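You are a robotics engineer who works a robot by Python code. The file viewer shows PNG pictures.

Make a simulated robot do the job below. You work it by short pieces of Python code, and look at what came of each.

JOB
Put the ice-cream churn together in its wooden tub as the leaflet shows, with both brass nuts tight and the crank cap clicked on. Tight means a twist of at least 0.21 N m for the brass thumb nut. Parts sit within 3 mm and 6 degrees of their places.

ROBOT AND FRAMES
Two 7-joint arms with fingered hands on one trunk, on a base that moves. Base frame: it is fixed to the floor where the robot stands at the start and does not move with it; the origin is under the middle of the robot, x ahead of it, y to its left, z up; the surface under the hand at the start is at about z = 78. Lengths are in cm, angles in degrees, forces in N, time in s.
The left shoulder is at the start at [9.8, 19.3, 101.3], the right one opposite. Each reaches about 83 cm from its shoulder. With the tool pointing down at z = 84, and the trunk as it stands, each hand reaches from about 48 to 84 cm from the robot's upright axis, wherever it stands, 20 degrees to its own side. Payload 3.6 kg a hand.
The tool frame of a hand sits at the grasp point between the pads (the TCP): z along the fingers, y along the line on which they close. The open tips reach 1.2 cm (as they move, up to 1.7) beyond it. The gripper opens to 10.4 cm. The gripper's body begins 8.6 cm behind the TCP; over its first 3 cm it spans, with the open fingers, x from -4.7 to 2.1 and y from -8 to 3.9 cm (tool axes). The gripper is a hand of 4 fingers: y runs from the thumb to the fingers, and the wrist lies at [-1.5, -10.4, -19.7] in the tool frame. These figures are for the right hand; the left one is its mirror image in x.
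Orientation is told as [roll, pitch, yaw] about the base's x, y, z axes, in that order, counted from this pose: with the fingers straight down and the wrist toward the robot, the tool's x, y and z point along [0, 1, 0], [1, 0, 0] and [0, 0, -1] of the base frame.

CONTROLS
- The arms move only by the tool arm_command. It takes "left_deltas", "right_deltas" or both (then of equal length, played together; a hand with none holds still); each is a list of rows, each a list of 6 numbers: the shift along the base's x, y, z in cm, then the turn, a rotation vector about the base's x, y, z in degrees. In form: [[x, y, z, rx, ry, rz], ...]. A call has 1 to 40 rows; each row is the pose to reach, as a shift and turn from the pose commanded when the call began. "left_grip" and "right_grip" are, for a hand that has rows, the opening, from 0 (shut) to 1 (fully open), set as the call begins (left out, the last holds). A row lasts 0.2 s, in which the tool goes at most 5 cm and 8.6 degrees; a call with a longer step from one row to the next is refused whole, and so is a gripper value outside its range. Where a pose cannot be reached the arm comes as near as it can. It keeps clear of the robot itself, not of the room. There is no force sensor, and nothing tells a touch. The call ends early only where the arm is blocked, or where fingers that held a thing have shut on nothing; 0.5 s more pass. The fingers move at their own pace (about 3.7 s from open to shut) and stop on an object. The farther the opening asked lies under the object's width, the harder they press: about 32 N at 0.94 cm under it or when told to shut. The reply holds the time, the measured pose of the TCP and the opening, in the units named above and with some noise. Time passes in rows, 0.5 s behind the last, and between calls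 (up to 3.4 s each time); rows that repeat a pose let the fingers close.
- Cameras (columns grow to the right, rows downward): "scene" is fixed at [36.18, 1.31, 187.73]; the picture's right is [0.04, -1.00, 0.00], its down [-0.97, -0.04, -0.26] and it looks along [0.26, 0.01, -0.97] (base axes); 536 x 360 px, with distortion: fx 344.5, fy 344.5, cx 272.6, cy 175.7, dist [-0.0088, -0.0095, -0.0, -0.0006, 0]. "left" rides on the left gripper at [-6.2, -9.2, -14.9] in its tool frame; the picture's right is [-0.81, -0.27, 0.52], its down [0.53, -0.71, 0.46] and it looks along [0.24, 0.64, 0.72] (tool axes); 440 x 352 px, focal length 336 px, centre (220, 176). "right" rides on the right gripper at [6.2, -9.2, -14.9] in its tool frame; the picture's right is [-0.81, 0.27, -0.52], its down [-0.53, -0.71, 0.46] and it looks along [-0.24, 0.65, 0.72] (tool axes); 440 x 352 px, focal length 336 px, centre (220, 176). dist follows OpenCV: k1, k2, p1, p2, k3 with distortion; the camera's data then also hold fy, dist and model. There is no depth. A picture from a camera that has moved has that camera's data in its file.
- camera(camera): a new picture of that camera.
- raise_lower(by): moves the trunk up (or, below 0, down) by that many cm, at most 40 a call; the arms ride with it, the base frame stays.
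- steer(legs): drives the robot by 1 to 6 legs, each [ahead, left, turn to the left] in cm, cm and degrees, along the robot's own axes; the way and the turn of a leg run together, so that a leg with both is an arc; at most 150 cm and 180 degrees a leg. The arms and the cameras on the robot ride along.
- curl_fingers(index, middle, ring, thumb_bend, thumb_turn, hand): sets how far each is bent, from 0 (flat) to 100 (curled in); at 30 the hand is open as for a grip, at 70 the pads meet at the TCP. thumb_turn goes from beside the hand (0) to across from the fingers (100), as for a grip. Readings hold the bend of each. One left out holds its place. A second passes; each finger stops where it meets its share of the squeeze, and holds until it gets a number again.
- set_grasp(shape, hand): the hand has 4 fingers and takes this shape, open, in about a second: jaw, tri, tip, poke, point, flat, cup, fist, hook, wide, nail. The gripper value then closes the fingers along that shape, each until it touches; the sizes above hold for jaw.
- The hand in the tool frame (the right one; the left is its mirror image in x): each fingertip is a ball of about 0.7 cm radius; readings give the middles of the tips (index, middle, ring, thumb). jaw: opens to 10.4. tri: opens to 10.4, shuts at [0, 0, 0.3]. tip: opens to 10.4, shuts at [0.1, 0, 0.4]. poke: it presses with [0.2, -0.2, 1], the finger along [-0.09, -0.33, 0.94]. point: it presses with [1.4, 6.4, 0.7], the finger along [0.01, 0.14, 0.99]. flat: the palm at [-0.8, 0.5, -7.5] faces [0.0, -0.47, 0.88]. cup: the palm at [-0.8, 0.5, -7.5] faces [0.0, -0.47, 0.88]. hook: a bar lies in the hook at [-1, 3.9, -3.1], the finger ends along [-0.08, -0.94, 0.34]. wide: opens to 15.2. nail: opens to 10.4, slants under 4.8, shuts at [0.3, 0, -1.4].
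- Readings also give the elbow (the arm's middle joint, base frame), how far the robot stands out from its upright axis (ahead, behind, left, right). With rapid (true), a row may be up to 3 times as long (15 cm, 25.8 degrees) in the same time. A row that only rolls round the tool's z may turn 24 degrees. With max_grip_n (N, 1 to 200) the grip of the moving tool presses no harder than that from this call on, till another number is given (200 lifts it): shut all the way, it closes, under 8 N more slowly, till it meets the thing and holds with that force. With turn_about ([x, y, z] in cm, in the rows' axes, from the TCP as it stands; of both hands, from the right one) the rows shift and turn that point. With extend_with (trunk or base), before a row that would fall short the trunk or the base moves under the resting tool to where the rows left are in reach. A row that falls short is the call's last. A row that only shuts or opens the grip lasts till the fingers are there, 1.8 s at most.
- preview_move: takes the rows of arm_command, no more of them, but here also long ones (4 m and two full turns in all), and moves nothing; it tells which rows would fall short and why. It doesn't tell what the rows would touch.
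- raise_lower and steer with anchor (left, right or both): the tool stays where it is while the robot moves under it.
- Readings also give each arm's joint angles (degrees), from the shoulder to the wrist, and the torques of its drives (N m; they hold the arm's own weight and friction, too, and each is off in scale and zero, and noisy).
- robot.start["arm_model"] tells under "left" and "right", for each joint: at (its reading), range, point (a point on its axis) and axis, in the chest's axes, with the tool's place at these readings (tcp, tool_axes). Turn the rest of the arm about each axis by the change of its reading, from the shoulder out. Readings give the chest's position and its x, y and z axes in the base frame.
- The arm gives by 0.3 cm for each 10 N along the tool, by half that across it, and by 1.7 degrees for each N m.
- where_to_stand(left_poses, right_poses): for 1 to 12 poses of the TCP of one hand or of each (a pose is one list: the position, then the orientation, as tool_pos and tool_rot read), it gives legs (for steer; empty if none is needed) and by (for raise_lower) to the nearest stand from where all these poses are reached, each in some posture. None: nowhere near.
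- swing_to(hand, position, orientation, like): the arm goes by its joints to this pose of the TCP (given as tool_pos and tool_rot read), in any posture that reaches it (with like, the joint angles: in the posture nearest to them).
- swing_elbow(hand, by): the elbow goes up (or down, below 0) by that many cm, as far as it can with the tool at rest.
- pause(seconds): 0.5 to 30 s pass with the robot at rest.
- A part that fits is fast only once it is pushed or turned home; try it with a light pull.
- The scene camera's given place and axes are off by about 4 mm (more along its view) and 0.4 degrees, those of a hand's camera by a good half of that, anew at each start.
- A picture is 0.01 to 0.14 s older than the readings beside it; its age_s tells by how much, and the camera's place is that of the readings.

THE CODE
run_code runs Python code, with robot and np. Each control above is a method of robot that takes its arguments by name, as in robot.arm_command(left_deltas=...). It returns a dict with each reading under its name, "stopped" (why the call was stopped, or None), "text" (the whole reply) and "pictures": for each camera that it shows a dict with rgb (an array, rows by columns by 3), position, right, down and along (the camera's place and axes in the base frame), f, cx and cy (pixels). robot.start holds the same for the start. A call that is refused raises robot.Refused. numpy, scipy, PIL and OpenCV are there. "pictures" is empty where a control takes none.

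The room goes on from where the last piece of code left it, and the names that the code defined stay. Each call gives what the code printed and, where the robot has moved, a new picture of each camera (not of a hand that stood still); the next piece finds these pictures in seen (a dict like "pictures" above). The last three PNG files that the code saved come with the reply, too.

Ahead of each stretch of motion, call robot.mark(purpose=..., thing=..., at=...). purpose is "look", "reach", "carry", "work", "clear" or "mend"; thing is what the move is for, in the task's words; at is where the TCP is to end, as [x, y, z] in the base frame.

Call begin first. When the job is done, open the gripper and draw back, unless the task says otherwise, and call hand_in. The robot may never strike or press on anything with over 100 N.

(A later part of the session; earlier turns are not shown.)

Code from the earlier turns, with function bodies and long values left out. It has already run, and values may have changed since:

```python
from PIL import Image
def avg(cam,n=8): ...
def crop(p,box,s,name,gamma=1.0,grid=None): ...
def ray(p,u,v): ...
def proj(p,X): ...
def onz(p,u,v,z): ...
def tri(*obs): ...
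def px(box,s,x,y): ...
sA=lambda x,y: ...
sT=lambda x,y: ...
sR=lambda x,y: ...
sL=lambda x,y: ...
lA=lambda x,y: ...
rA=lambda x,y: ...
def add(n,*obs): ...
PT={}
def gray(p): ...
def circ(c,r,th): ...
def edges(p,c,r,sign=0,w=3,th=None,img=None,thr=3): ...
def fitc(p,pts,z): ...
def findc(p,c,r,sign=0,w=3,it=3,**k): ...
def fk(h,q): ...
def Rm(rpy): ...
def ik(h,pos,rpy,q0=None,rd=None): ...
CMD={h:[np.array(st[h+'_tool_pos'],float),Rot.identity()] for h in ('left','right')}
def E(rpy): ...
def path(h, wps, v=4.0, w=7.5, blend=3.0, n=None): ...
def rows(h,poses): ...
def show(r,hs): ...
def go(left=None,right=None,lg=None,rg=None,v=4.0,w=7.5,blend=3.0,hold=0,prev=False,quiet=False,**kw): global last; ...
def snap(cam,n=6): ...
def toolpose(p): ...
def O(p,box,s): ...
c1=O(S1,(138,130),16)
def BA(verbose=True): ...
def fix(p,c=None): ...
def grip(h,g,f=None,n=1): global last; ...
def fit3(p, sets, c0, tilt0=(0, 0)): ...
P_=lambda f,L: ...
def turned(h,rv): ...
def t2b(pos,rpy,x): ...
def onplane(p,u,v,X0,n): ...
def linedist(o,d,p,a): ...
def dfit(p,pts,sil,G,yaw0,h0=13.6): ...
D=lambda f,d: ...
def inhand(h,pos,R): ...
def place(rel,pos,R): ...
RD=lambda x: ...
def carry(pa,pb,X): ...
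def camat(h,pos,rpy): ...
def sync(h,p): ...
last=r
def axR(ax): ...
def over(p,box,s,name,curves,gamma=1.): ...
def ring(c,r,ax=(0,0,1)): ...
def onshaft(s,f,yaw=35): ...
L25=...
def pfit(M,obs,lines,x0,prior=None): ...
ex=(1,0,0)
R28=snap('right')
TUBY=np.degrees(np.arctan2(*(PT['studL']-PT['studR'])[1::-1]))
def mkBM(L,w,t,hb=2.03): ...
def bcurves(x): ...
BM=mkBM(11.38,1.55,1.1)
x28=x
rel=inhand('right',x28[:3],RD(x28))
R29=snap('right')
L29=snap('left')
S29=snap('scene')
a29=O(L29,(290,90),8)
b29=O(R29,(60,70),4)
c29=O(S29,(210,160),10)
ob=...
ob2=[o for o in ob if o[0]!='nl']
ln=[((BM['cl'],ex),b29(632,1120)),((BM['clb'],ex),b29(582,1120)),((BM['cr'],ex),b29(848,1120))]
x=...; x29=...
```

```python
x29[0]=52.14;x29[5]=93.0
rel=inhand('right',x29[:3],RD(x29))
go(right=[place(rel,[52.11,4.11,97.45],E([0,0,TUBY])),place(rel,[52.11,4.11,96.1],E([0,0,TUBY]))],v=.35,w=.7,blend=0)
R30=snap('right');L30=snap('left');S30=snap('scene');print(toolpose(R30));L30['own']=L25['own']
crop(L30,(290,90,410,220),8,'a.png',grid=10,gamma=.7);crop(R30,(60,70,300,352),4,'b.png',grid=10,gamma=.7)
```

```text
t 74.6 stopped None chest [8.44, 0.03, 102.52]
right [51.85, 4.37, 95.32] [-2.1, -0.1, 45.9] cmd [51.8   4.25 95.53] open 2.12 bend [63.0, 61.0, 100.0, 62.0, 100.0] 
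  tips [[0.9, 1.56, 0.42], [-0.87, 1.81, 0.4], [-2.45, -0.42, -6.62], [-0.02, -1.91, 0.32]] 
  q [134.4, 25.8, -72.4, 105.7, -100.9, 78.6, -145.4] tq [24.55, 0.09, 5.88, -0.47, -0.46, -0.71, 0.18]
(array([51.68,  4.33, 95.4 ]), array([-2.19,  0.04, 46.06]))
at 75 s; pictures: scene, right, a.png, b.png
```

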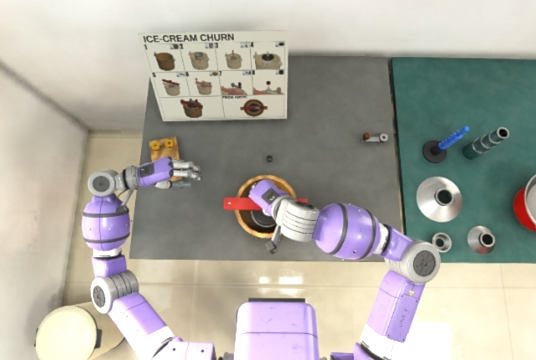

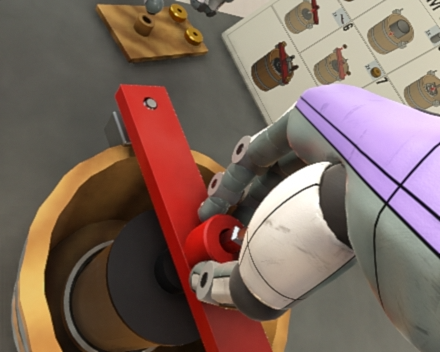

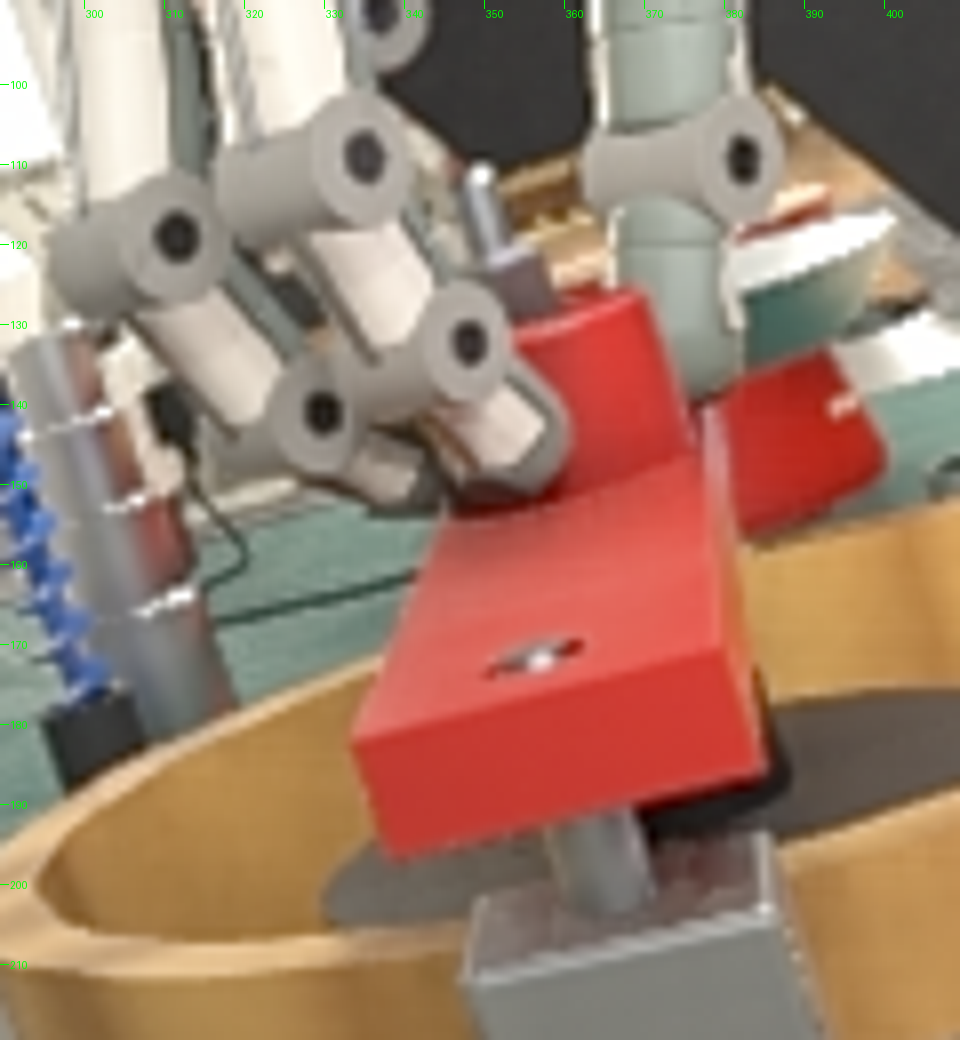

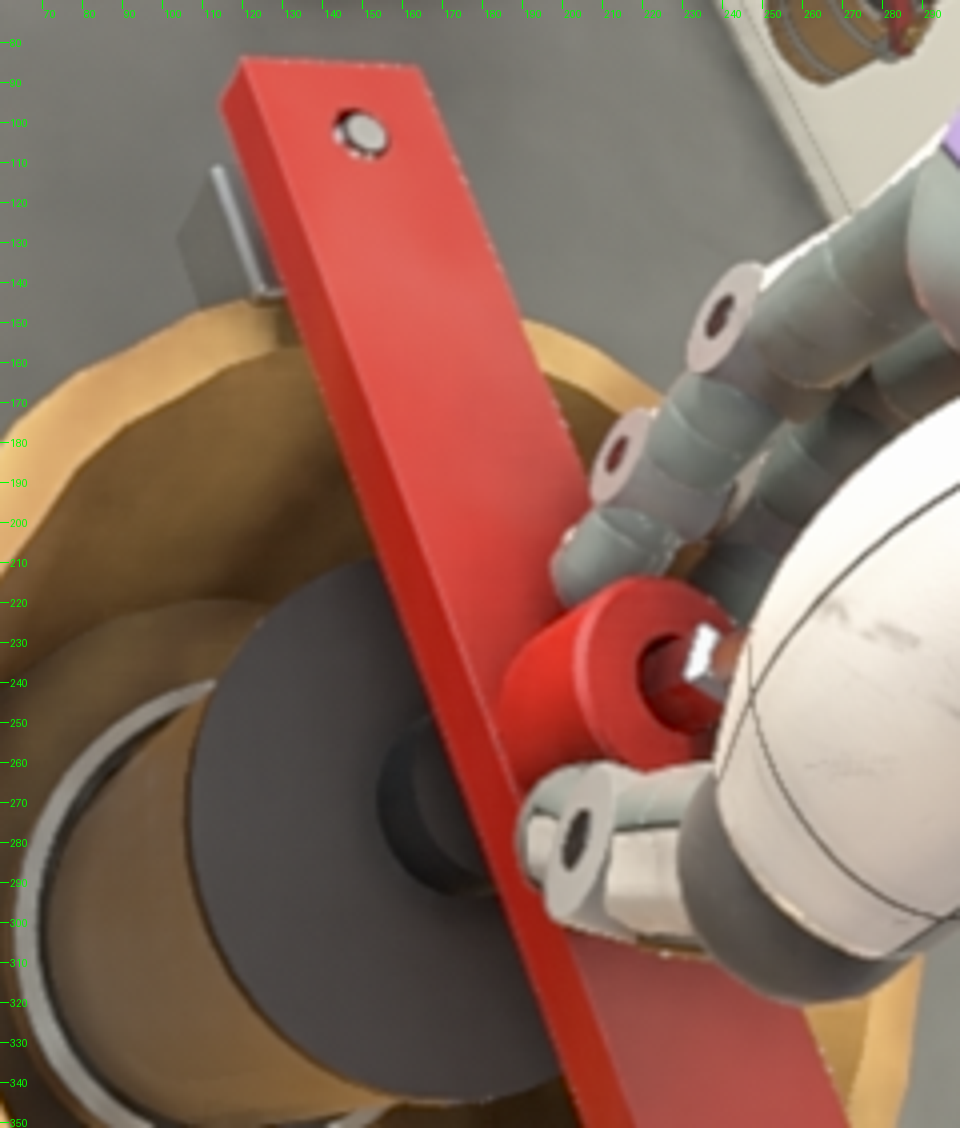

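```python
go(right=[place(rel,[52.11,4.11,94.55],E([0,0,TUBY]))],v=.5)
R31=snap('right');L31=snap('left');S31=snap('scene');print(toolpose(R31));L31['own']=L25['own']
crop(L31,(290,100,410,245),7,'a.png',grid=10,gamma=.7);crop(R31,(60,70,300,352),3,'b.png',grid=10,gamma=.7)
BA(['nutR','nutL','bc1','bc2','bc3','crank','knob','cap'])
for pos in ([51.8,14.15,94],[52.4,-5.9,94]):
    q=None
    for yaw in (-60,-90,-110,-125,-140): q,e_,el=ik('left',pos,[0,0,yaw],q if q is not None else [116,31,-52,94,99,-89,0]);print(pos,yaw,q,e_,el)
    q=None
    for yaw in (-30,0,20,40,60): q,e_,el=ik('left',pos,[0,0,yaw],q if q is not None else [116,31,-52,94,99,-89,0]);print(pos,yaw,q,e_,el)
```

```text
t 75.9 stopped None chest [8.42, 0.02, 102.53]
right [51.91, 4.34, 93.98] [-2.1, -0.2, 45.9] cmd [51.8   4.25 93.98] open 2.13 bend [64.0, 62.0, 100.0, 62.0, 100.0] 
  tips [[0.87, 1.57, 0.25], [-0.87, 1.81, 0.4], [-2.45, -0.42, -6.62], [-0.07, -1.9, 0.18]] 
  q [132.9, 26.2, -73.3, 106.7, -102.6, 77.6, -144.8] tq [21.42, -0.87, 4.61, 0.18, -0.03, -0.49, 0.21]
(array([51.83,  4.37, 94.18]), array([-2.11, -0.09, 45.99]))
nutR [73.27 37.36 80.49] [0.24 0.15 0.42] [0.1, 0.0, 0.1, 0.0, 0.1]
bc1 [76.36 35.92 78.69] [0.26 0.13 0.43] [0.1, 0.6, 0.0, 0.3, 0.1]
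bc2 [61.9  32.31 78.11] [0.28 0.21 0.68] [0.0, 0.0]
cap [69.67  4.12 79.52] [0.14 0.1  0.21] [0.1, 0.4, 0.4, 0.2]
crank [ 78.4  -33.26  80.29] [0.16 0.16 0.23] [0.1, 0.1, 0.3, 0.2, 0.1, 0.2]
knob [ 77.76 -27.04  83.33] [0.16 0.14 0.22] [0.2, 0.5, 0.5, 0.1]
nutL [72.07 41.7  80.59] [0.16 0.13 0.26] [0.3, 0.1, 0.2, 0.2]
bc3 [73.12 43.82 80.92] [0.68 0.67 1.61] [0.1, 0.1]
{'scene': array([-0.03,  0.27,  0.41, -0.58, -0.15, -0.19]), 'left': array([-0.09, -0.28, -0.32,  0.24, -0.12,  0.04]), 'right': array([-0.05, -0.07,  0.29, -0.01, -0.03,  0.06])} 51.27314949465591
[51.8, 14.15, 94] -60 [113.  50. -47. 108.  94. -86.  -5.] 0.0 [32. 42. 98.]
[51.8, 14.15, 94] -90 [113.  43. -45.  94. 106. -97. -36.] 0.0 [34. 39. 97.]
[51.8, 14.15, 94] -110 [ 115.   37.  -46.   84.  111. -108.  -55.] 0.0 [36. 36. 98.]
[51.8, 14.15, 94] -125 [ 118.   33.  -49.   77.  113. -115.  -68.] 0.0 [37. 34. 99.]
[51.8, 14.15, 94] -140 [ 129.   33.  -68.   71.  124. -115.  -86.] 0.0 [ 38.  34. 103.]
[51.8, 14.15, 94] -30 [114.  51. -49. 119.  77. -90.  31.] 0.0 [31. 42. 98.]
[51.8, 14.15, 94] 0 [ 118.   45.  -53.  123.   64. -106.   64.] 0.0 [34. 40. 99.]
[51.8, 14.15, 94] 20 [ 126.   41.  -64.  121.   63. -115.   86.] 0.0 [ 35.  38. 102.]
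[51.8, 14.15, 94] 40 [ 142.   38.  -83.  116.   73. -115.  110.] 0.0 [ 35.  36. 109.]
[51.8, 14.15, 94] 60 [ 152.   32.  -97.  109.   85. -115.  130.] 0.0 [ 36.  33. 113.]
[52.4, -5.9, 94] -60 [121.  20. -59. 100.  78. -84.  15.] 0.0 [ 40.  28. 100.]
[52.4, -5.9, 94] -90 [119.  15. -53.  86.  93. -89. -21.] 0.0 [41. 25. 99.]
[52.4, -5.9, 94] -110 [120.  10. -52.  74. 100. -98. -44.] 0.0 [41. 22. 99.]
[52.4, -5.9, 94] -125 [ 122.    5.  -52.   64.  103. -105.  -60.] 0.0 [ 41.  20. 100.]
[52.4, -5.9, 94] -140 [ 125.   -0.  -53.   53.  105. -114.  -76.] 0.0 [ 41.  17. 102.]
[52.4, -5.9, 94] -30 [123.  17. -61. 106.  62. -95.  50.] 0.0 [ 41.  26. 100.]
[52.4, -5.9, 94] 0 [ 126.   10.  -65.  104.   54. -112.   78.] 0.0 [ 41.  22. 102.]
[52.4, -5.9, 94] 20 [ 135.    6.  -76.   98.   63. -115.  101.] 0.0 [ 41.  20. 106.]
[52.4, -5.9, 94] 40 [ 145.    1.  -87.   89.   76. -115.  120.] 0.0 [ 40.  17. 111.]
[52.4, -5.9, 94] 60 [ 152.   -5.  -97.   77.   91. -115.  135.] 0.0 [ 38.  14. 114.]
at 76 s; pictures: scene, right, a.png, b.png
```

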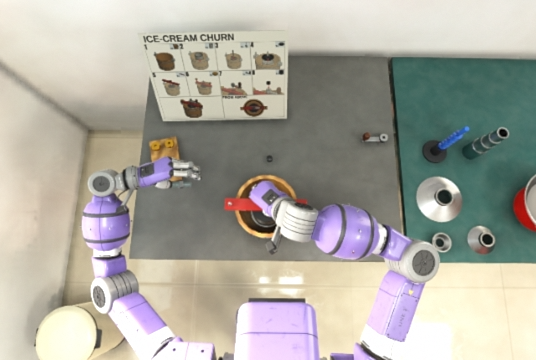

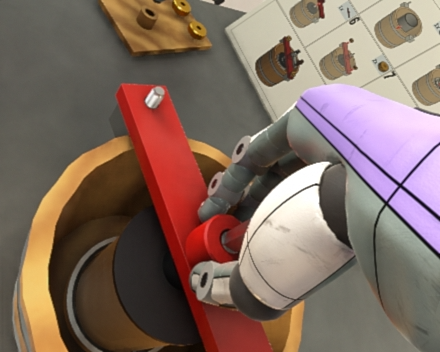

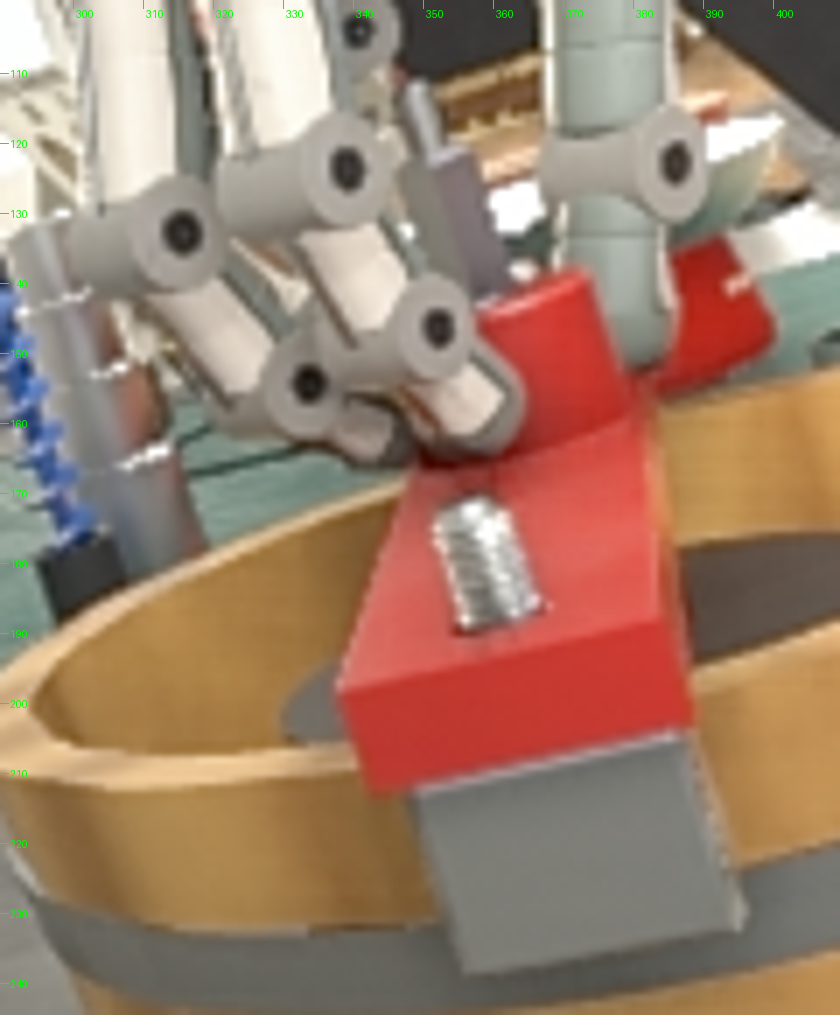

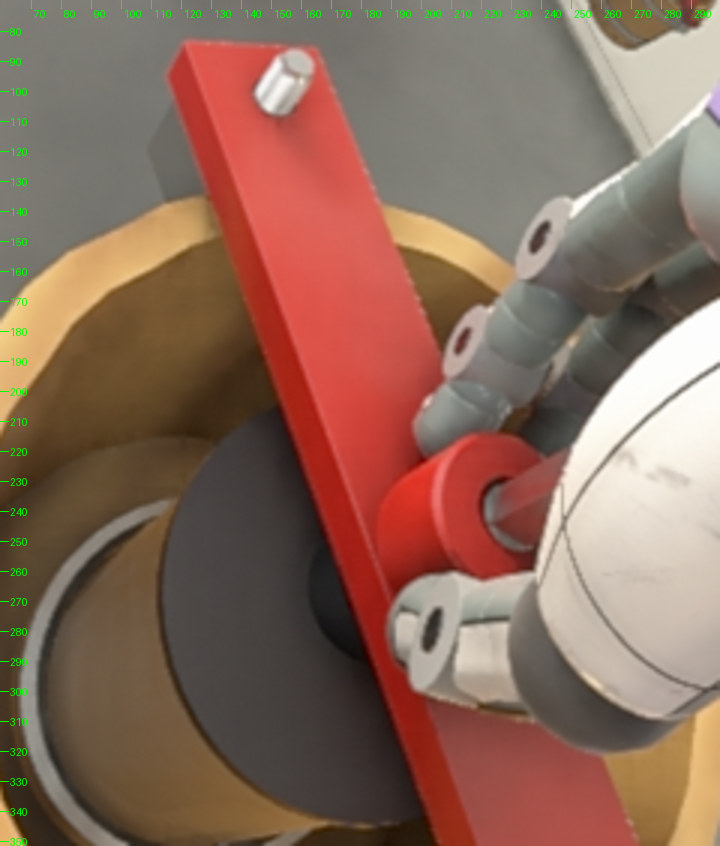

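```python
T=np.array([[52.4,-5.9,93.5],[51.8,14.15,93.5],[52.4,-5.9,97],[52.1,4.1,98]])
cands=[]
for pos in ([58,-22,95],[54,-22,95],[50,-22,95],[46,-20,95]):
  for pitch in (-25,-40,-55):
    for roll in (-30,-15,0,15,30):
      for yaw in (20,35,50,65):
        q=camat('right',pos,[roll,pitch,yaw]);uv=proj(q,T)
        if uv[:,0].min()>15 and uv[:,0].max()<200 and uv[:,1].min()>15 and uv[:,1].max()<300:
            j,e_,el=ik('right',pos,[roll,pitch,yaw])
            if e_<.05 and j[6]>-168: print(pos,[roll,pitch,yaw],q['position'],uv.round(0).tolist(),j,el)
crop(R30,(205,210,260,265),18,'a.png',grid=5)
```

```text
[58, -22, 95] [15, -55, 65] [ 48.53 -37.39  96.7 ] [[74.0, 187.0], [59.0, 166.0], [92.0, 151.0], [82.0, 138.0]] [ 136.   63. -112.   74. -164.  -69.  -96.] [ 27. -46. 103.]
[54, -22, 95] [0, -55, 65] [ 41.28 -34.91  96.08] [[88.0, 175.0], [41.0, 134.0], [111.0, 141.0], [83.0, 116.0]] [ 151.   79. -124.  100. -164.  -47. -107.] [ 18. -49. 103.]
[54, -22, 95] [15, -55, 50] [ 40.87 -34.41  96.7 ] [[74.0, 188.0], [17.0, 150.0], [92.0, 151.0], [58.0, 127.0]] [ 143.   80. -116.  101. -164.  -44. -100.] [ 18. -50. 102.]
[54, -22, 95] [15, -55, 65] [ 44.53 -37.39  96.7 ] [[118.0, 203.0], [87.0, 177.0], [133.0, 169.0], [115.0, 153.0]] [ 143.   70. -118.   85. -164.  -65.  -98.] [ 23. -48. 103.]
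[50, -22, 95] [-15, -40, 65] [ 34.97 -31.41  98.88] [[129.0, 133.0], [74.0, 50.0], [157.0, 105.0], [126.0, 55.0]] [  41.  110.  -14.  122. -156.  -26. -120.] [ 12. -49. 112.]
[50, -22, 95] [0, -40, 50] [ 34.93 -30.52 100.47] [[109.0, 138.0], [34.0, 58.0], [130.0, 104.0], [88.0, 54.0]] [  40.  113.  -14.  122. -150.  -24. -113.] [ 12. -48. 113.]
[50, -22, 95] [0, -40, 65] [ 37.65 -34.13 100.47] [[149.0, 158.0], [103.0, 97.0], [169.0, 128.0], [143.0, 89.0]] [  22.  119.   -3.  109. -151.  -46. -113.] [ 17. -47. 115.]
[50, -22, 95] [-15, -55, 65] [ 34.76 -31.86  94.9 ] [[97.0, 167.0], [24.0, 100.0], [124.0, 138.0], [84.0, 98.0]] [ 112.   94.  -83.  121. -163.  -28. -120.] [ 11. -51. 101.]
[50, -22, 95] [0, -55, 65] [ 37.28 -34.91  96.08] [[125.0, 195.0], [68.0, 150.0], [145.0, 164.0], [113.0, 136.0]] [  16.  108.    2.  108. -145.  -51. -124.] [ 16. -49. 109.]
[50, -22, 95] [15, -55, 50] [ 36.87 -34.41  96.7 ] [[115.0, 202.0], [48.0, 162.0], [131.0, 168.0], [92.0, 142.0]] [  18.  105.    0.  110. -145.  -48. -117.] [ 15. -49. 108.]
[50, -22, 95] [30, -55, 35] [ 36.47 -33.97  96.7 ] [[103.0, 217.0], [26.0, 186.0], [114.0, 180.0], [70.0, 159.0]] [ 118.   89.  -91.  111. -163.  -39.  -96.] [ 13. -50. 101.]
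[46, -20, 95] [-30, -40, 65] [ 29.12 -26.48  96.64] [[145.0, 144.0], [78.0, 29.0], [177.0, 122.0], [143.0, 55.0]] [  87.  106.  -54.  143. -131.   -2. -158.] [  6. -50. 107.]
[46, -20, 95] [-15, -40, 65] [ 30.97 -29.41  98.88] [[165.0, 166.0], [102.0, 77.0], [191.0, 140.0], [157.0, 86.0]] [  59.  110.  -29.  132. -160.  -21. -116.] [  9. -49. 111.]
[46, -20, 95] [0, -40, 50] [ 30.93 -28.52 100.47] [[153.0, 163.0], [70.0, 80.0], [173.0, 132.0], [127.0, 80.0]] [  56.  113.  -27.  132. -151.  -19. -112.] [  9. -49. 112.]
[46, -20, 95] [-15, -55, 65] [ 30.76 -29.86  94.9 ] [[136.0, 198.0], [55.0, 126.0], [161.0, 170.0], [117.0, 126.0]] [ 108.  100.  -80.  131. -155.  -25. -129.] [  8. -50. 103.]
[46, -20, 95] [0, -55, 50] [ 30.38 -29.18  96.08] [[130.0, 198.0], [35.0, 132.0], [150.0, 166.0], [99.0, 126.0]] [ 106.  101.  -79.  132. -151.  -22. -124.] [  7. -50. 103.]
[46, -20, 95] [0, -55, 65] [ 33.28 -32.91  96.08] [[166.0, 219.0], [97.0, 167.0], [185.0, 188.0], [146.0, 156.0]] [  65.   96.  -38.  119. -164.  -41. -110.] [ 11. -50. 103.]
[46, -20, 95] [15, -55, 50] [ 32.87 -32.41  96.7 ] [[160.0, 220.0], [81.0, 175.0], [174.0, 186.0], [129.0, 159.0]] [  89.   95.  -62.  120. -164.  -38. -102.] [ 11. -51. 102.]
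[46, -20, 95] [30, -55, 35] [ 32.47 -31.97  96.7 ] [[151.0, 228.0], [62.0, 194.0], [161.0, 192.0], [110.0, 170.0]] [ 110.   95.  -85.  122. -159.  -35. -101.] [ 10. -51. 102.]
at 76 s; pictures: a.png
```

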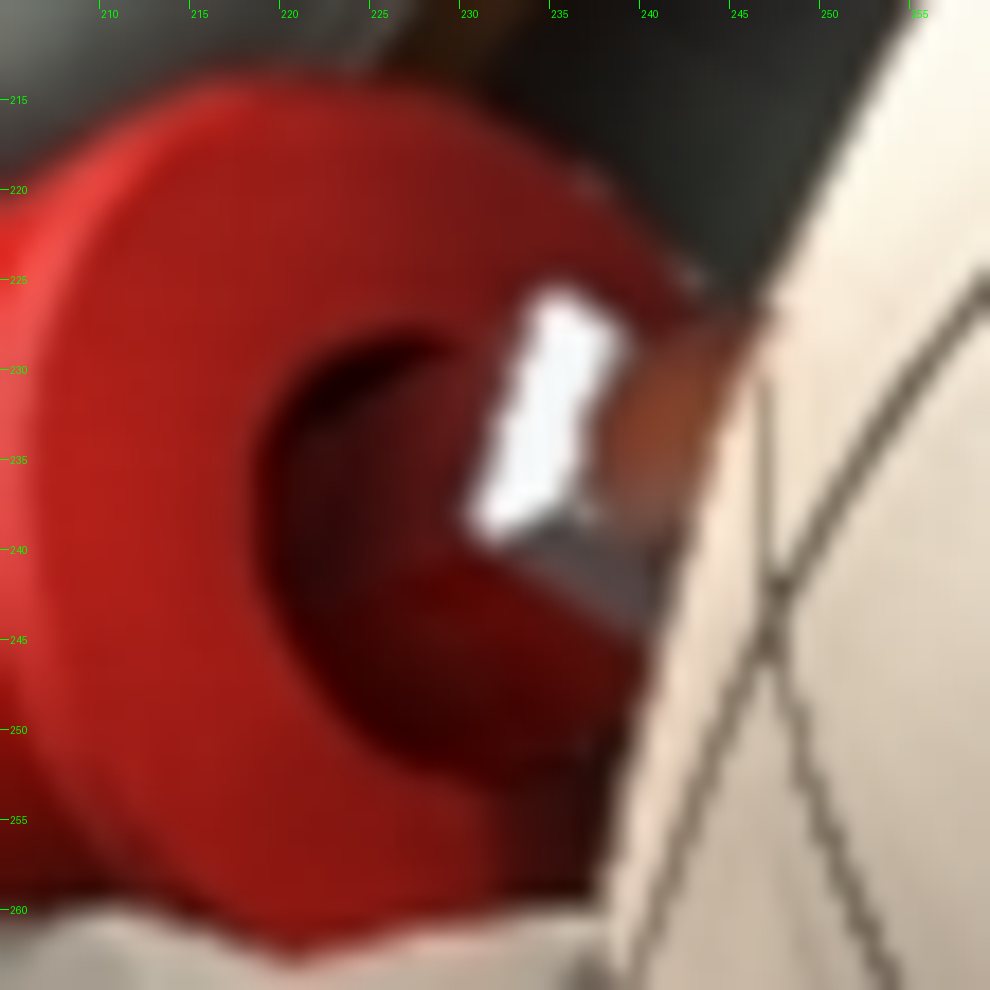

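```python
a30=O(R30,(205,210),18);A,B,C_=[onz(fix(R30),*a30(*k)[1:],97) for k in [(545,278),(466,535),(652,640)]];print(np.degrees(np.arctan2(*(A-B)[1::-1])),np.degrees(np.arctan2(*(C_-B)[1::-1])),np.linalg.norm(A-B))
p=CMD['right'][0].copy();o=list(CMD['right'][1].as_euler('xyz',degrees=True))
cands=[]
for pos in ([52,-22,91],[48,-21,91],[45,-20,91],[48,-21,95]):
  for pitch in (-10,-20,-30):
    for roll in (-30,-15,0,15):
      for yaw in (35,50,60,70):
        q=camat('right',pos,[roll,pitch,yaw]);uv=proj(q,T[:3])
        if uv[:,0].min()>15 and uv[:,0].max()<215 and uv[:,1].min()>20 and uv[:,1].max()<300:
            j,e_,el=ik('right',pos,[roll,pitch,yaw],[120,70,-70,120,-95,60,-150])
            if e_<.05 and j[6]>-168:
                r=robot.preview_move(right_deltas=rows('right',path('right',[list(p+[0,0,7])+o,[50,-14,101,roll/2,pitch/2,yaw],pos+[roll,pitch,yaw]])))
                print(pos,[roll,pitch,yaw],q['position'],uv.round(0).tolist(),j,el,r['text'][:60].replace('\n',' '))
```

```text
45.8962666460664 -40.636278185322794 0.8633347777080442
[48, -21, 95] [-15, -30, 70] [ 34.16 -30.84 101.41] [[179.0, 139.0], [138.0, 49.0], [207.0, 114.0]] [  35.  128.  -13.  123. -145.  -34. -127.] [ 13. -44. 120.] right hand would fall short: row 6, 7, 8, 9, 10 (row 6: join
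at 76 s; pictures: scene
```

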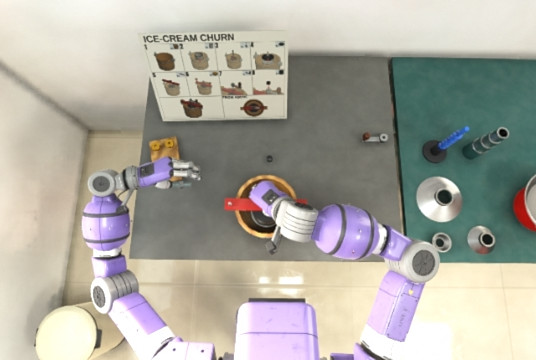

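```python
rng=np.random.default_rng(0);Cc=np.array(last['chest axes']).T;cp=np.array(last['chest position'])
out=[]
for i in range(40000):
    pos=rng.uniform([34,-30,86],[60,-12,106]);rpy=rng.uniform([-50,-60,0],[40,10,75])
    if np.linalg.norm(pos[:2]-T[0,:2])<15: continue
    q=camat('right',pos,rpy);uv=proj(q,T[:2])
    if uv[:,0].min()>25 and uv[:,1].min()>25 and uv[:,1].max()<320 and all(u<205 or (v<110 and u<270) for u,v in uv) and q['position'][2]<106:
        out.append((np.degrees((E(rpy)*CMD['right'][1].inv()).magnitude()),pos,rpy,q['position'],uv))
out.sort(key=lambda a:a[0]);print(len(out));n=0
for a,pos,rpy,cpos,uv in out[:400]:
    j,e_,el=ik('right',pos,rpy,[120,70,-70,120,-95,60,-150])
    if e_<.05 and j[6]>-165 and j[5]>15 and j[3]<140:
        print(round(a),pos.round(0),rpy.round(0),cpos.round(0),uv.round(0).tolist(),j,el);n+=1
        if n>20:break
```

```text
2345
at 76 s; pictures: none, as the robot has not moved
```

```python
p=CMD['right'][0].copy();o=list(CMD['right'][1].as_euler('xyz',degrees=True))
WR=[list(p+[0,0,8])+o,[66,-27,96,0,0,-15]];WL=[[68,33,94,-5,-12,-8],[73.25,37.3,85.5,0,0,10]]
r=go(left=WL,right=WR,prev=True)
if 'every row is in reach' in r['text']:
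    robot.mark(purpose='clear',thing='bridge',at=WR[0][:3])
    go(right=[p+[0,0,.25]],rg=0.45,hold=3)
    robot.mark(purpose='reach',thing='brass nut',at=[73.25,37.3,80.3])
    go(left=WL,right=WR,v=3.2,w=6,blend=2.5,lg=0.46)
    L32=snap('left');S32=snap('scene');print(toolpose(L32))
    crop(L32,(170,170,400,352),5,'a.png',grid=10);crop(S32,(215,160,315,245),10,'c.png',grid=10,gamma=.7)
    crop(R28,(70,20,200,100),9,'b.png',grid=10)
```

```text
every row is in reach
left fingertips at the last pose, as now bent (base frame): [[75.9, 37.0, 85.1], [75.6, 38.7, 85.1], [72.2, 39.7, 91.0], [70.7, 36.9, 85.2]]
right fingertips at the last pose, as now bent (base frame): [[67.9, -26.6, 95.6], [67.7, -28.3, 95.5], [65.1, -29.3, 102.5], [64.3, -26.6, 95.7]]
t 77.1 stopped None chest [8.42, 0.03, 102.52]
right [51.81, 4.44, 94.29] [-2.1, -0.1, 45.9] cmd [51.8   4.25 94.23] open 4.46 bend [53.0, 52.0, 97.0, 55.0, 100.0] 
  tips [[0.92, 3.03, 0.37], [-0.89, 3.03, 0.36], [-2.46, -0.66, -5.84], [-0.04, -3.08, 0.27]] 
  q [133.1, 26.1, -73.2, 106.6, -102.4, 77.7, -144.9] tq [22.95, -0.73, 4.73, -0.27, -0.36, -0.53, 0.12]
t 80.9 stopped None chest [8.19, 0.05, 102.57]
left [73.25, 37.45, 85.63] [0.0, 0.2, 9.8] cmd [73.25 37.3  85.5 ] open 4.64 bend [52.0, 52.0, 95.0, 54.0, 100.0] 
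  tips [[-0.87, 3.09, 0.41], [0.9, 3.14, 0.42], [2.42, -0.71, -5.47], [-0.02, -3.04, 0.33]] 
  q [116.8, 41.8, -56.8, 55.3, 56.7, -71.2, 18.2] tq [12.71, 1.67, 3.4, 2.49, -0.27, 0.92, 0.16]
right [66.12, -26.97, 95.8] [0.1, 0.2, -15.2] cmd [ 66. -27.  96.] open 4.71 bend [53.0, 52.0, 95.0, 51.0, 100.0] 
  tips [[0.92, 3.03, 0.37], [-0.79, 3.16, 0.42], [-2.48, -0.67, -5.53], [-0.03, -3.2, 0.31]] 
  q [136.1, 47.2, -76.9, 84.2, -114.6, 86.5, -130.8] tq [24.24, -2.54, 4.39, 0.35, -0.53, -0.4, 0.16]
(array([73.37, 37.46, 85.55]), array([0.07, 0.04, 9.87]))
at 81 s; pictures: scene, right, left, a.png, c.png, b.png
```

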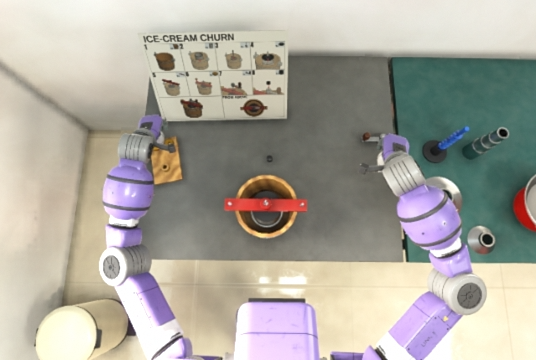

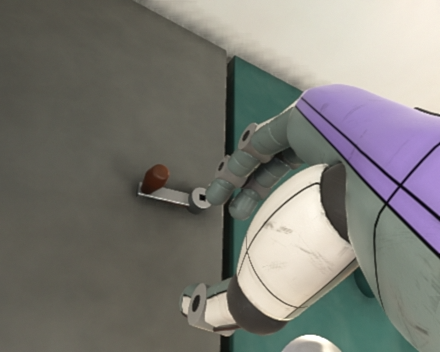

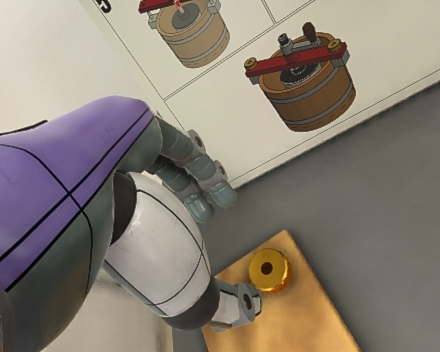

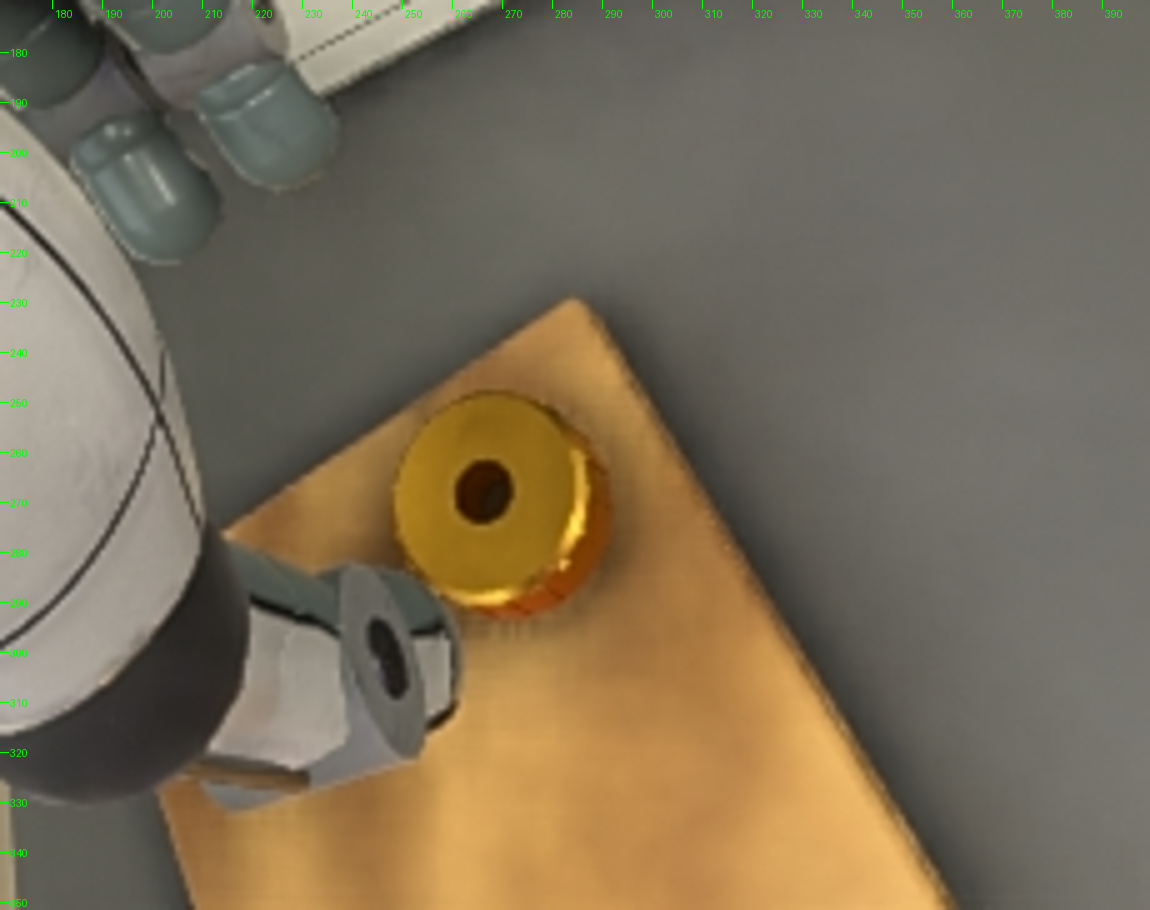

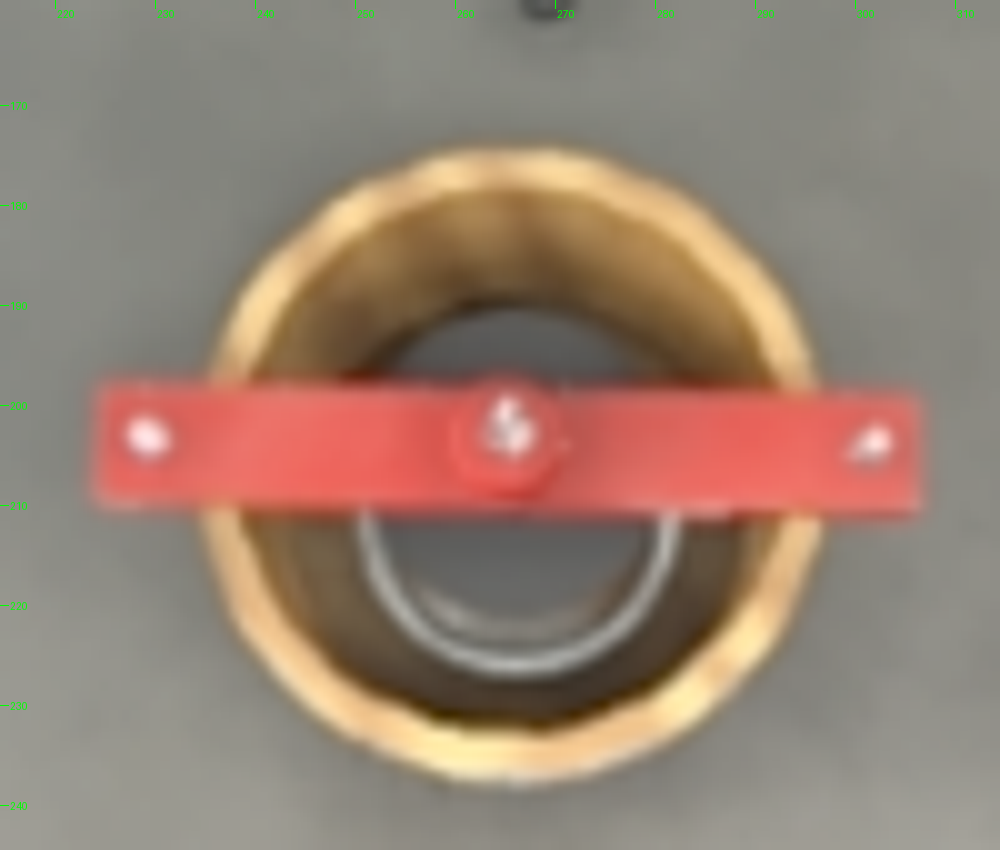

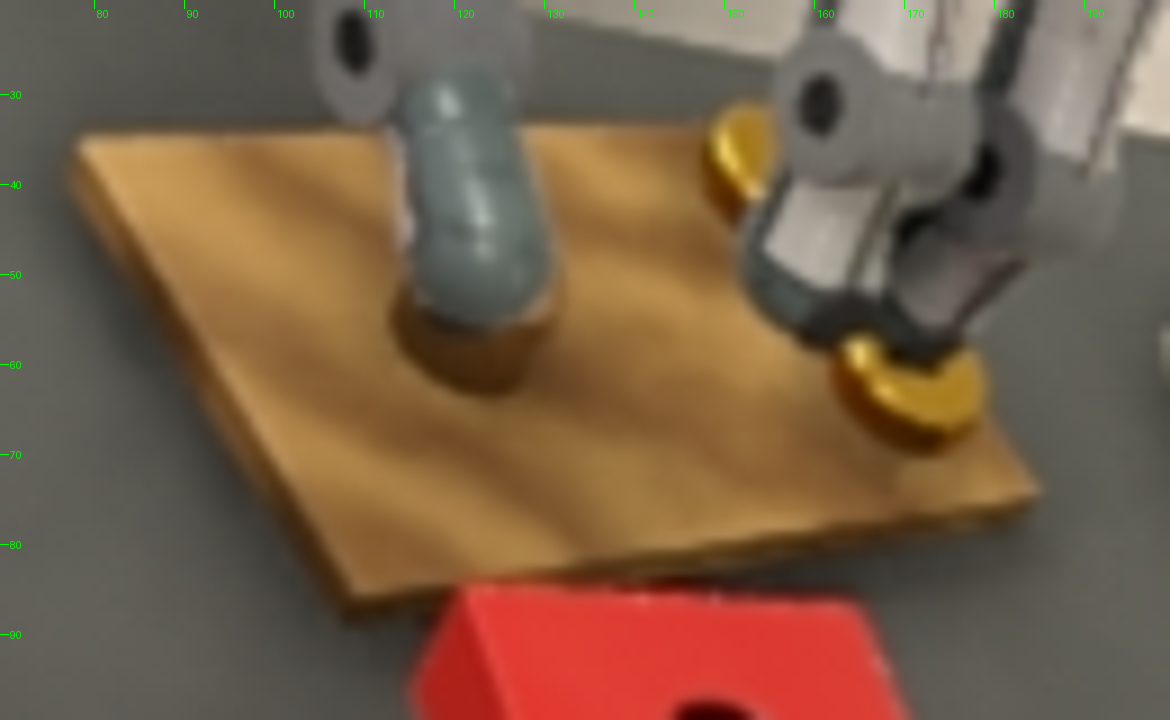

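```python
a32=O(L32,(170,170),5);add('nutR',a32(484,492))
crop(R29,(90,5,220,85),9,'a.png',grid=10);crop(L32,(235,20,365,140),8,'b.png',grid=10,gamma=.7)
BA(['nutR','nutL']);c=PT['nutR']
print(findc(L32,c,.4,1,w=2)[:3],[np.linalg.norm(onz(fix(L32),*a32(*k)[1:],c[2]-.1)[:2]-c[:2]).round(2) for k in [(394,500),(420,425),(495,391),(560,420),(589,500),(560,575),(490,607)]])
for dz in (.6,.8,1,1.2): print(dz,[np.linalg.norm(onz(fix(L32),*a32(*k)[1:],c[2]-dz)[:2]-c[:2]).round(2) for k in [(612,510),(590,578),(515,618)]])
```

```text
nutR [73.32 37.37 80.41] [0.2  0.14 0.39] [0.1, 0.1, 0.1, 0.0, 0.2, 0.1]
nutL [72.09 41.7  80.58] [0.15 0.12 0.26] [0.3, 0.1, 0.2, 0.2]
{'scene': array([-0.04,  0.28,  0.42, -0.57, -0.14, -0.18]), 'left': array([-0.1 , -0.28, -0.32,  0.25, -0.11,  0.04]), 'right': array([-0.05, -0.07,  0.29, -0.01, -0.03,  0.06])} 51.4450714995494
(array([73.32, 37.37,  0.43]), 0.006, 60) [np.float64(1.39), np.float64(1.45), np.float64(1.41), np.float64(1.4), np.float64(1.45), np.float64(1.5), np.float64(1.46)]
0.6 [np.float64(1.57), np.float64(1.61), np.float64(1.51)]
0.8 [np.float64(1.49), np.float64(1.52), np.float64(1.46)]
1 [np.float64(1.41), np.float64(1.43), np.float64(1.42)]
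1.2 [np.float64(1.33), np.float64(1.34), np.float64(1.38)]
at 81 s; pictures: a.png, b.png
```

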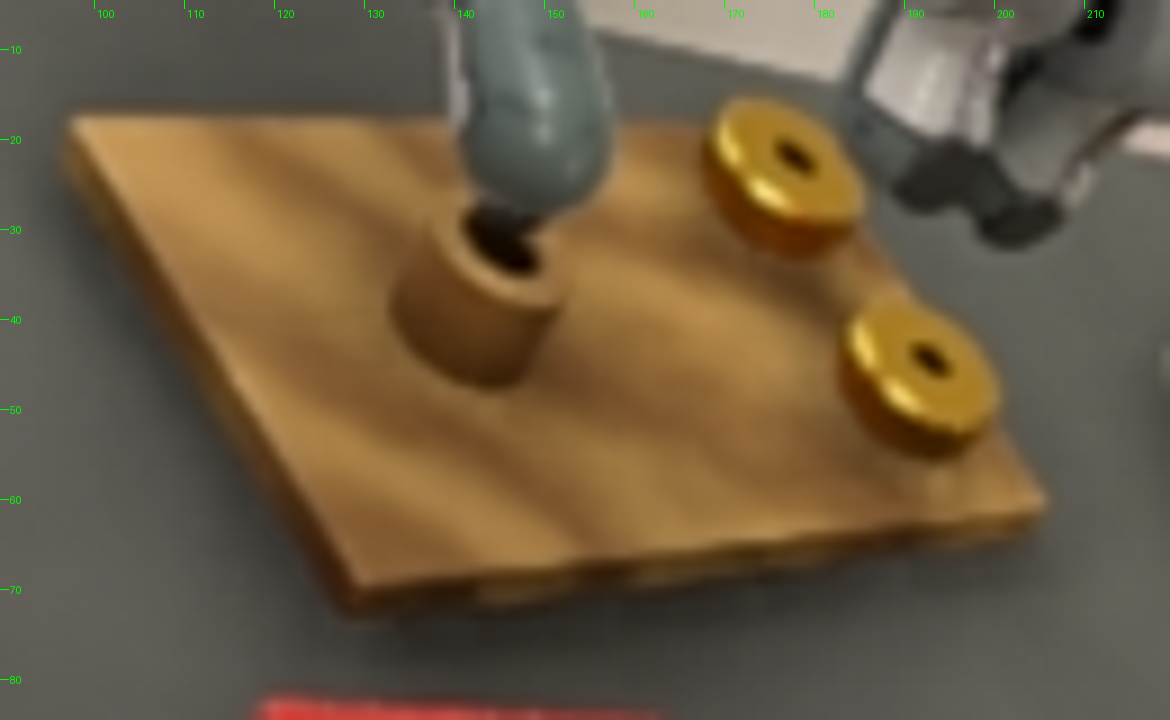

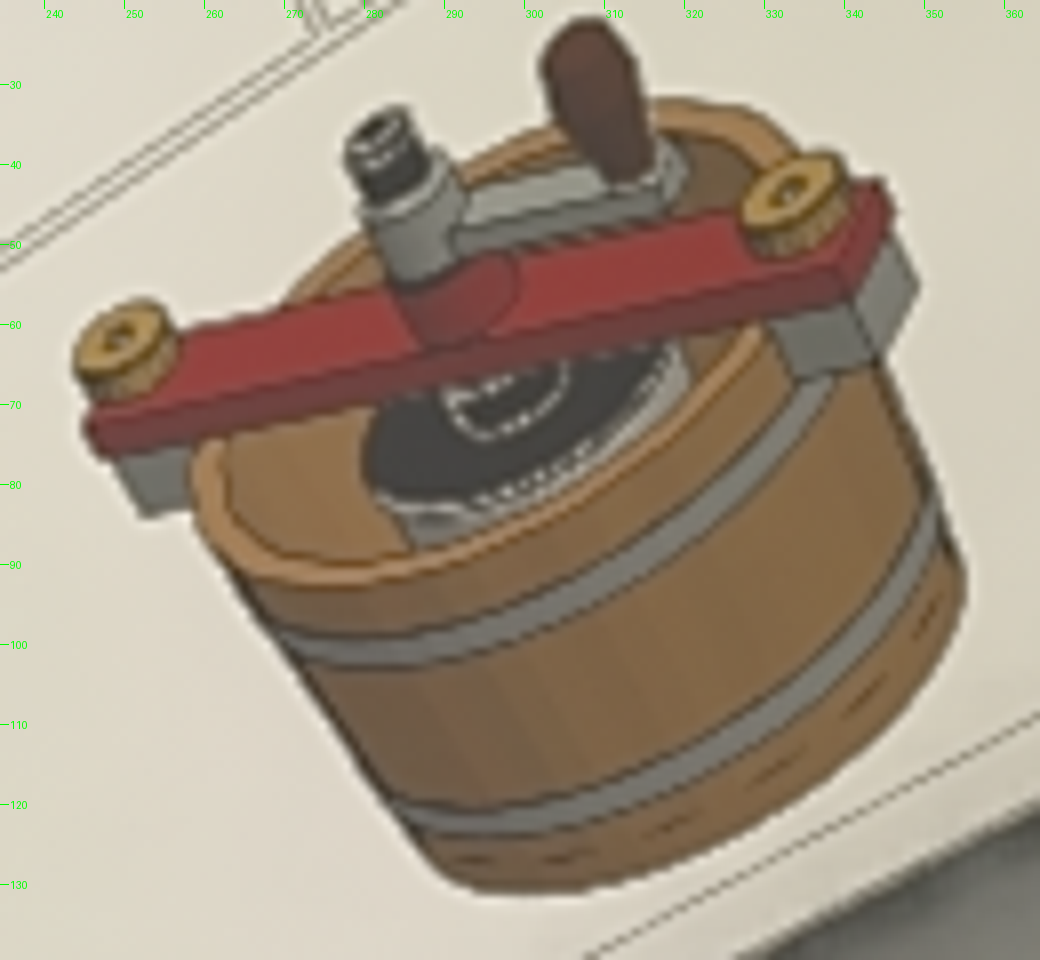

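```python
d29=O(R29,(90,5),9)
add('nutR',d29(930,360));add('nutL',d29(795,157));add('bc1',d29(1052,497));add('bc2',d29(361,592));add('bc4',d29(68,116),c1(258,872))
BA(['nutR','nutL','bc1','bc2','bc4','studL','studR']);print(L32['own'])
# fingertip check of the camera's place in the tool frame
for p_,tips,uv in ((L32,[[-0.87,3.09,0.41],[0.9,3.14,0.42]],[a32(286,135)[1:],a32(163,206)[1:]]),):
    print(proj(fix(p_),t2b([73.25,37.3,85.5],[0,0,10],tips)),uv)
```

```text
nutR [73.25 37.35 80.5 ] [0.13 0.1  0.24] [0.1, 0.3, 0.1, 0.2, 0.2, 0.1, 0.3]
bc1 [76.04 35.8  79.23] [0.16 0.1  0.25] [0.4, 0.5, 0.2, 0.4, 0.1, 0.4]
bc2 [61.64 32.11 78.85] [0.13 0.14 0.26] [0.2, 0.5, 0.3]
studL [51.77 14.16 94.02] [0.06 0.07 0.12] [0.2, 0.6, 0.9, 0.3, 0.6, 0.5, 0.1, 0.5, 0.3, 0.4]
nutL [72.07 41.71 80.54] [0.13 0.12 0.21] [0.4, 0.1, 0.2, 0.1, 0.4]
studR [52.42 -5.92 93.97] [0.07 0.07 0.14] [0.2, 0.3, 0.1, 0.3, 0.6, 0.2, 0.2, 0.3]
bc4 [59.47 41.06 78.79] [0.14 0.21 0.28] [0.2, 0.2]
{'scene': array([-0.06,  0.22,  0.42, -0.61, -0.14, -0.2 ]), 'left': array([-0.1 , -0.25, -0.33,  0.28, -0.12,  0.04]), 'right': array([-0.07, -0.09,  0.24, -0.06,  0.02,  0.09])} 54.637510576446935
[-0.03  0.02 -0.   -0.02 -0.03  0.01]
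[[229.17 197.36]
 [206.15 211.44]] [(226.7, 196.5), (202.1, 210.7)]
at 81 s; pictures: none, as the robot has not moved
```

```python
go(left=[[73.22,37.24,80.38,0,0,10]],v=1.8,lg=0.42)
L33=snap('left');print(toolpose(L33))
grip('left',0.16,200,n=2)
L34=snap('left')
robot.mark(purpose='carry',thing='brass nut',at=[51.8,14.15,94.6])
go(left=[[73.0,37.1,84.5]],v=1.4)
L35=snap('left');print(toolpose(L35))
def strip(ps,box,s,name,gamma=.8):
    ims=[crop(p,box,s,None,gamma,10) for p in ps];W_=Image.new('RGB',(sum(i.width for i in ims),ims[0].height));x=0
    for i in ims: W_.paste(i,(x,0));x+=i.width
    W_.save(name)
strip([L33,L34,L35],(185,185,275,300),6,'a.png')
```

```text
t 82.2 stopped None chest [8.22, -0.04, 102.68]
left [73.2, 37.13, 80.26] [0.0, 0.1, 9.8] cmd [73.22 37.24 80.38] open 4.43 bend [53.0, 53.0, 95.0, 53.0, 100.0] 
  tips [[-0.82, 2.83, 0.39], [0.91, 2.88, 0.4], [2.42, -0.71, -5.47], [-0.02, -2.9, 0.21]] 
  q [111.4, 42.6, -58.6, 55.9, 56.6, -65.0, 20.0] tq [12.52, 1.49, 4.04, 2.08, -0.13, 0.85, 0.11]
(array([73.29, 37.55, 80.23]), array([0.01, 0.07, 9.8 ]))
t 83.7 stopped None chest [8.21, -0.04, 102.68]
left [73.2, 37.13, 80.29] [0.0, 0.1, 9.8] cmd [73.22 37.24 80.38] open 1.99 bend [61.0, 64.0, 100.0, 62.0, 100.0] 
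  tips [[-0.96, 1.83, 0.39], [0.9, 1.48, 0.31], [2.51, -0.67, -6.38], [0.07, -1.65, 0.21]] 
  q [111.4, 42.6, -58.6, 55.9, 56.6, -65.0, 19.9] tq [13.14, 1.78, 3.73, 2.09, -0.17, 0.76, 0.12]
t 85.2 stopped None chest [8.22, -0.04, 102.68]
left [73.0, 37.19, 84.48] [0.0, 0.1, 9.8] cmd [73.  37.1 84.5] open 2.12 bend [61.0, 64.0, 100.0, 62.0, 100.0] 
  tips [[-0.96, 1.83, 0.39], [0.82, 1.66, 0.29], [2.55, -0.4, -6.64], [-0.04, -1.69, 0.26]] 
  q [115.3, 42.7, -57.4, 56.9, 56.8, -70.1, 19.4] tq [13.43, 1.24, 3.58, 2.22, -0.15, 0.82, 0.12]
(array([73.08, 37.32, 84.45]), array([-0.03,  0.04,  9.88]))
at 85 s; pictures: scene, left, a.png
```

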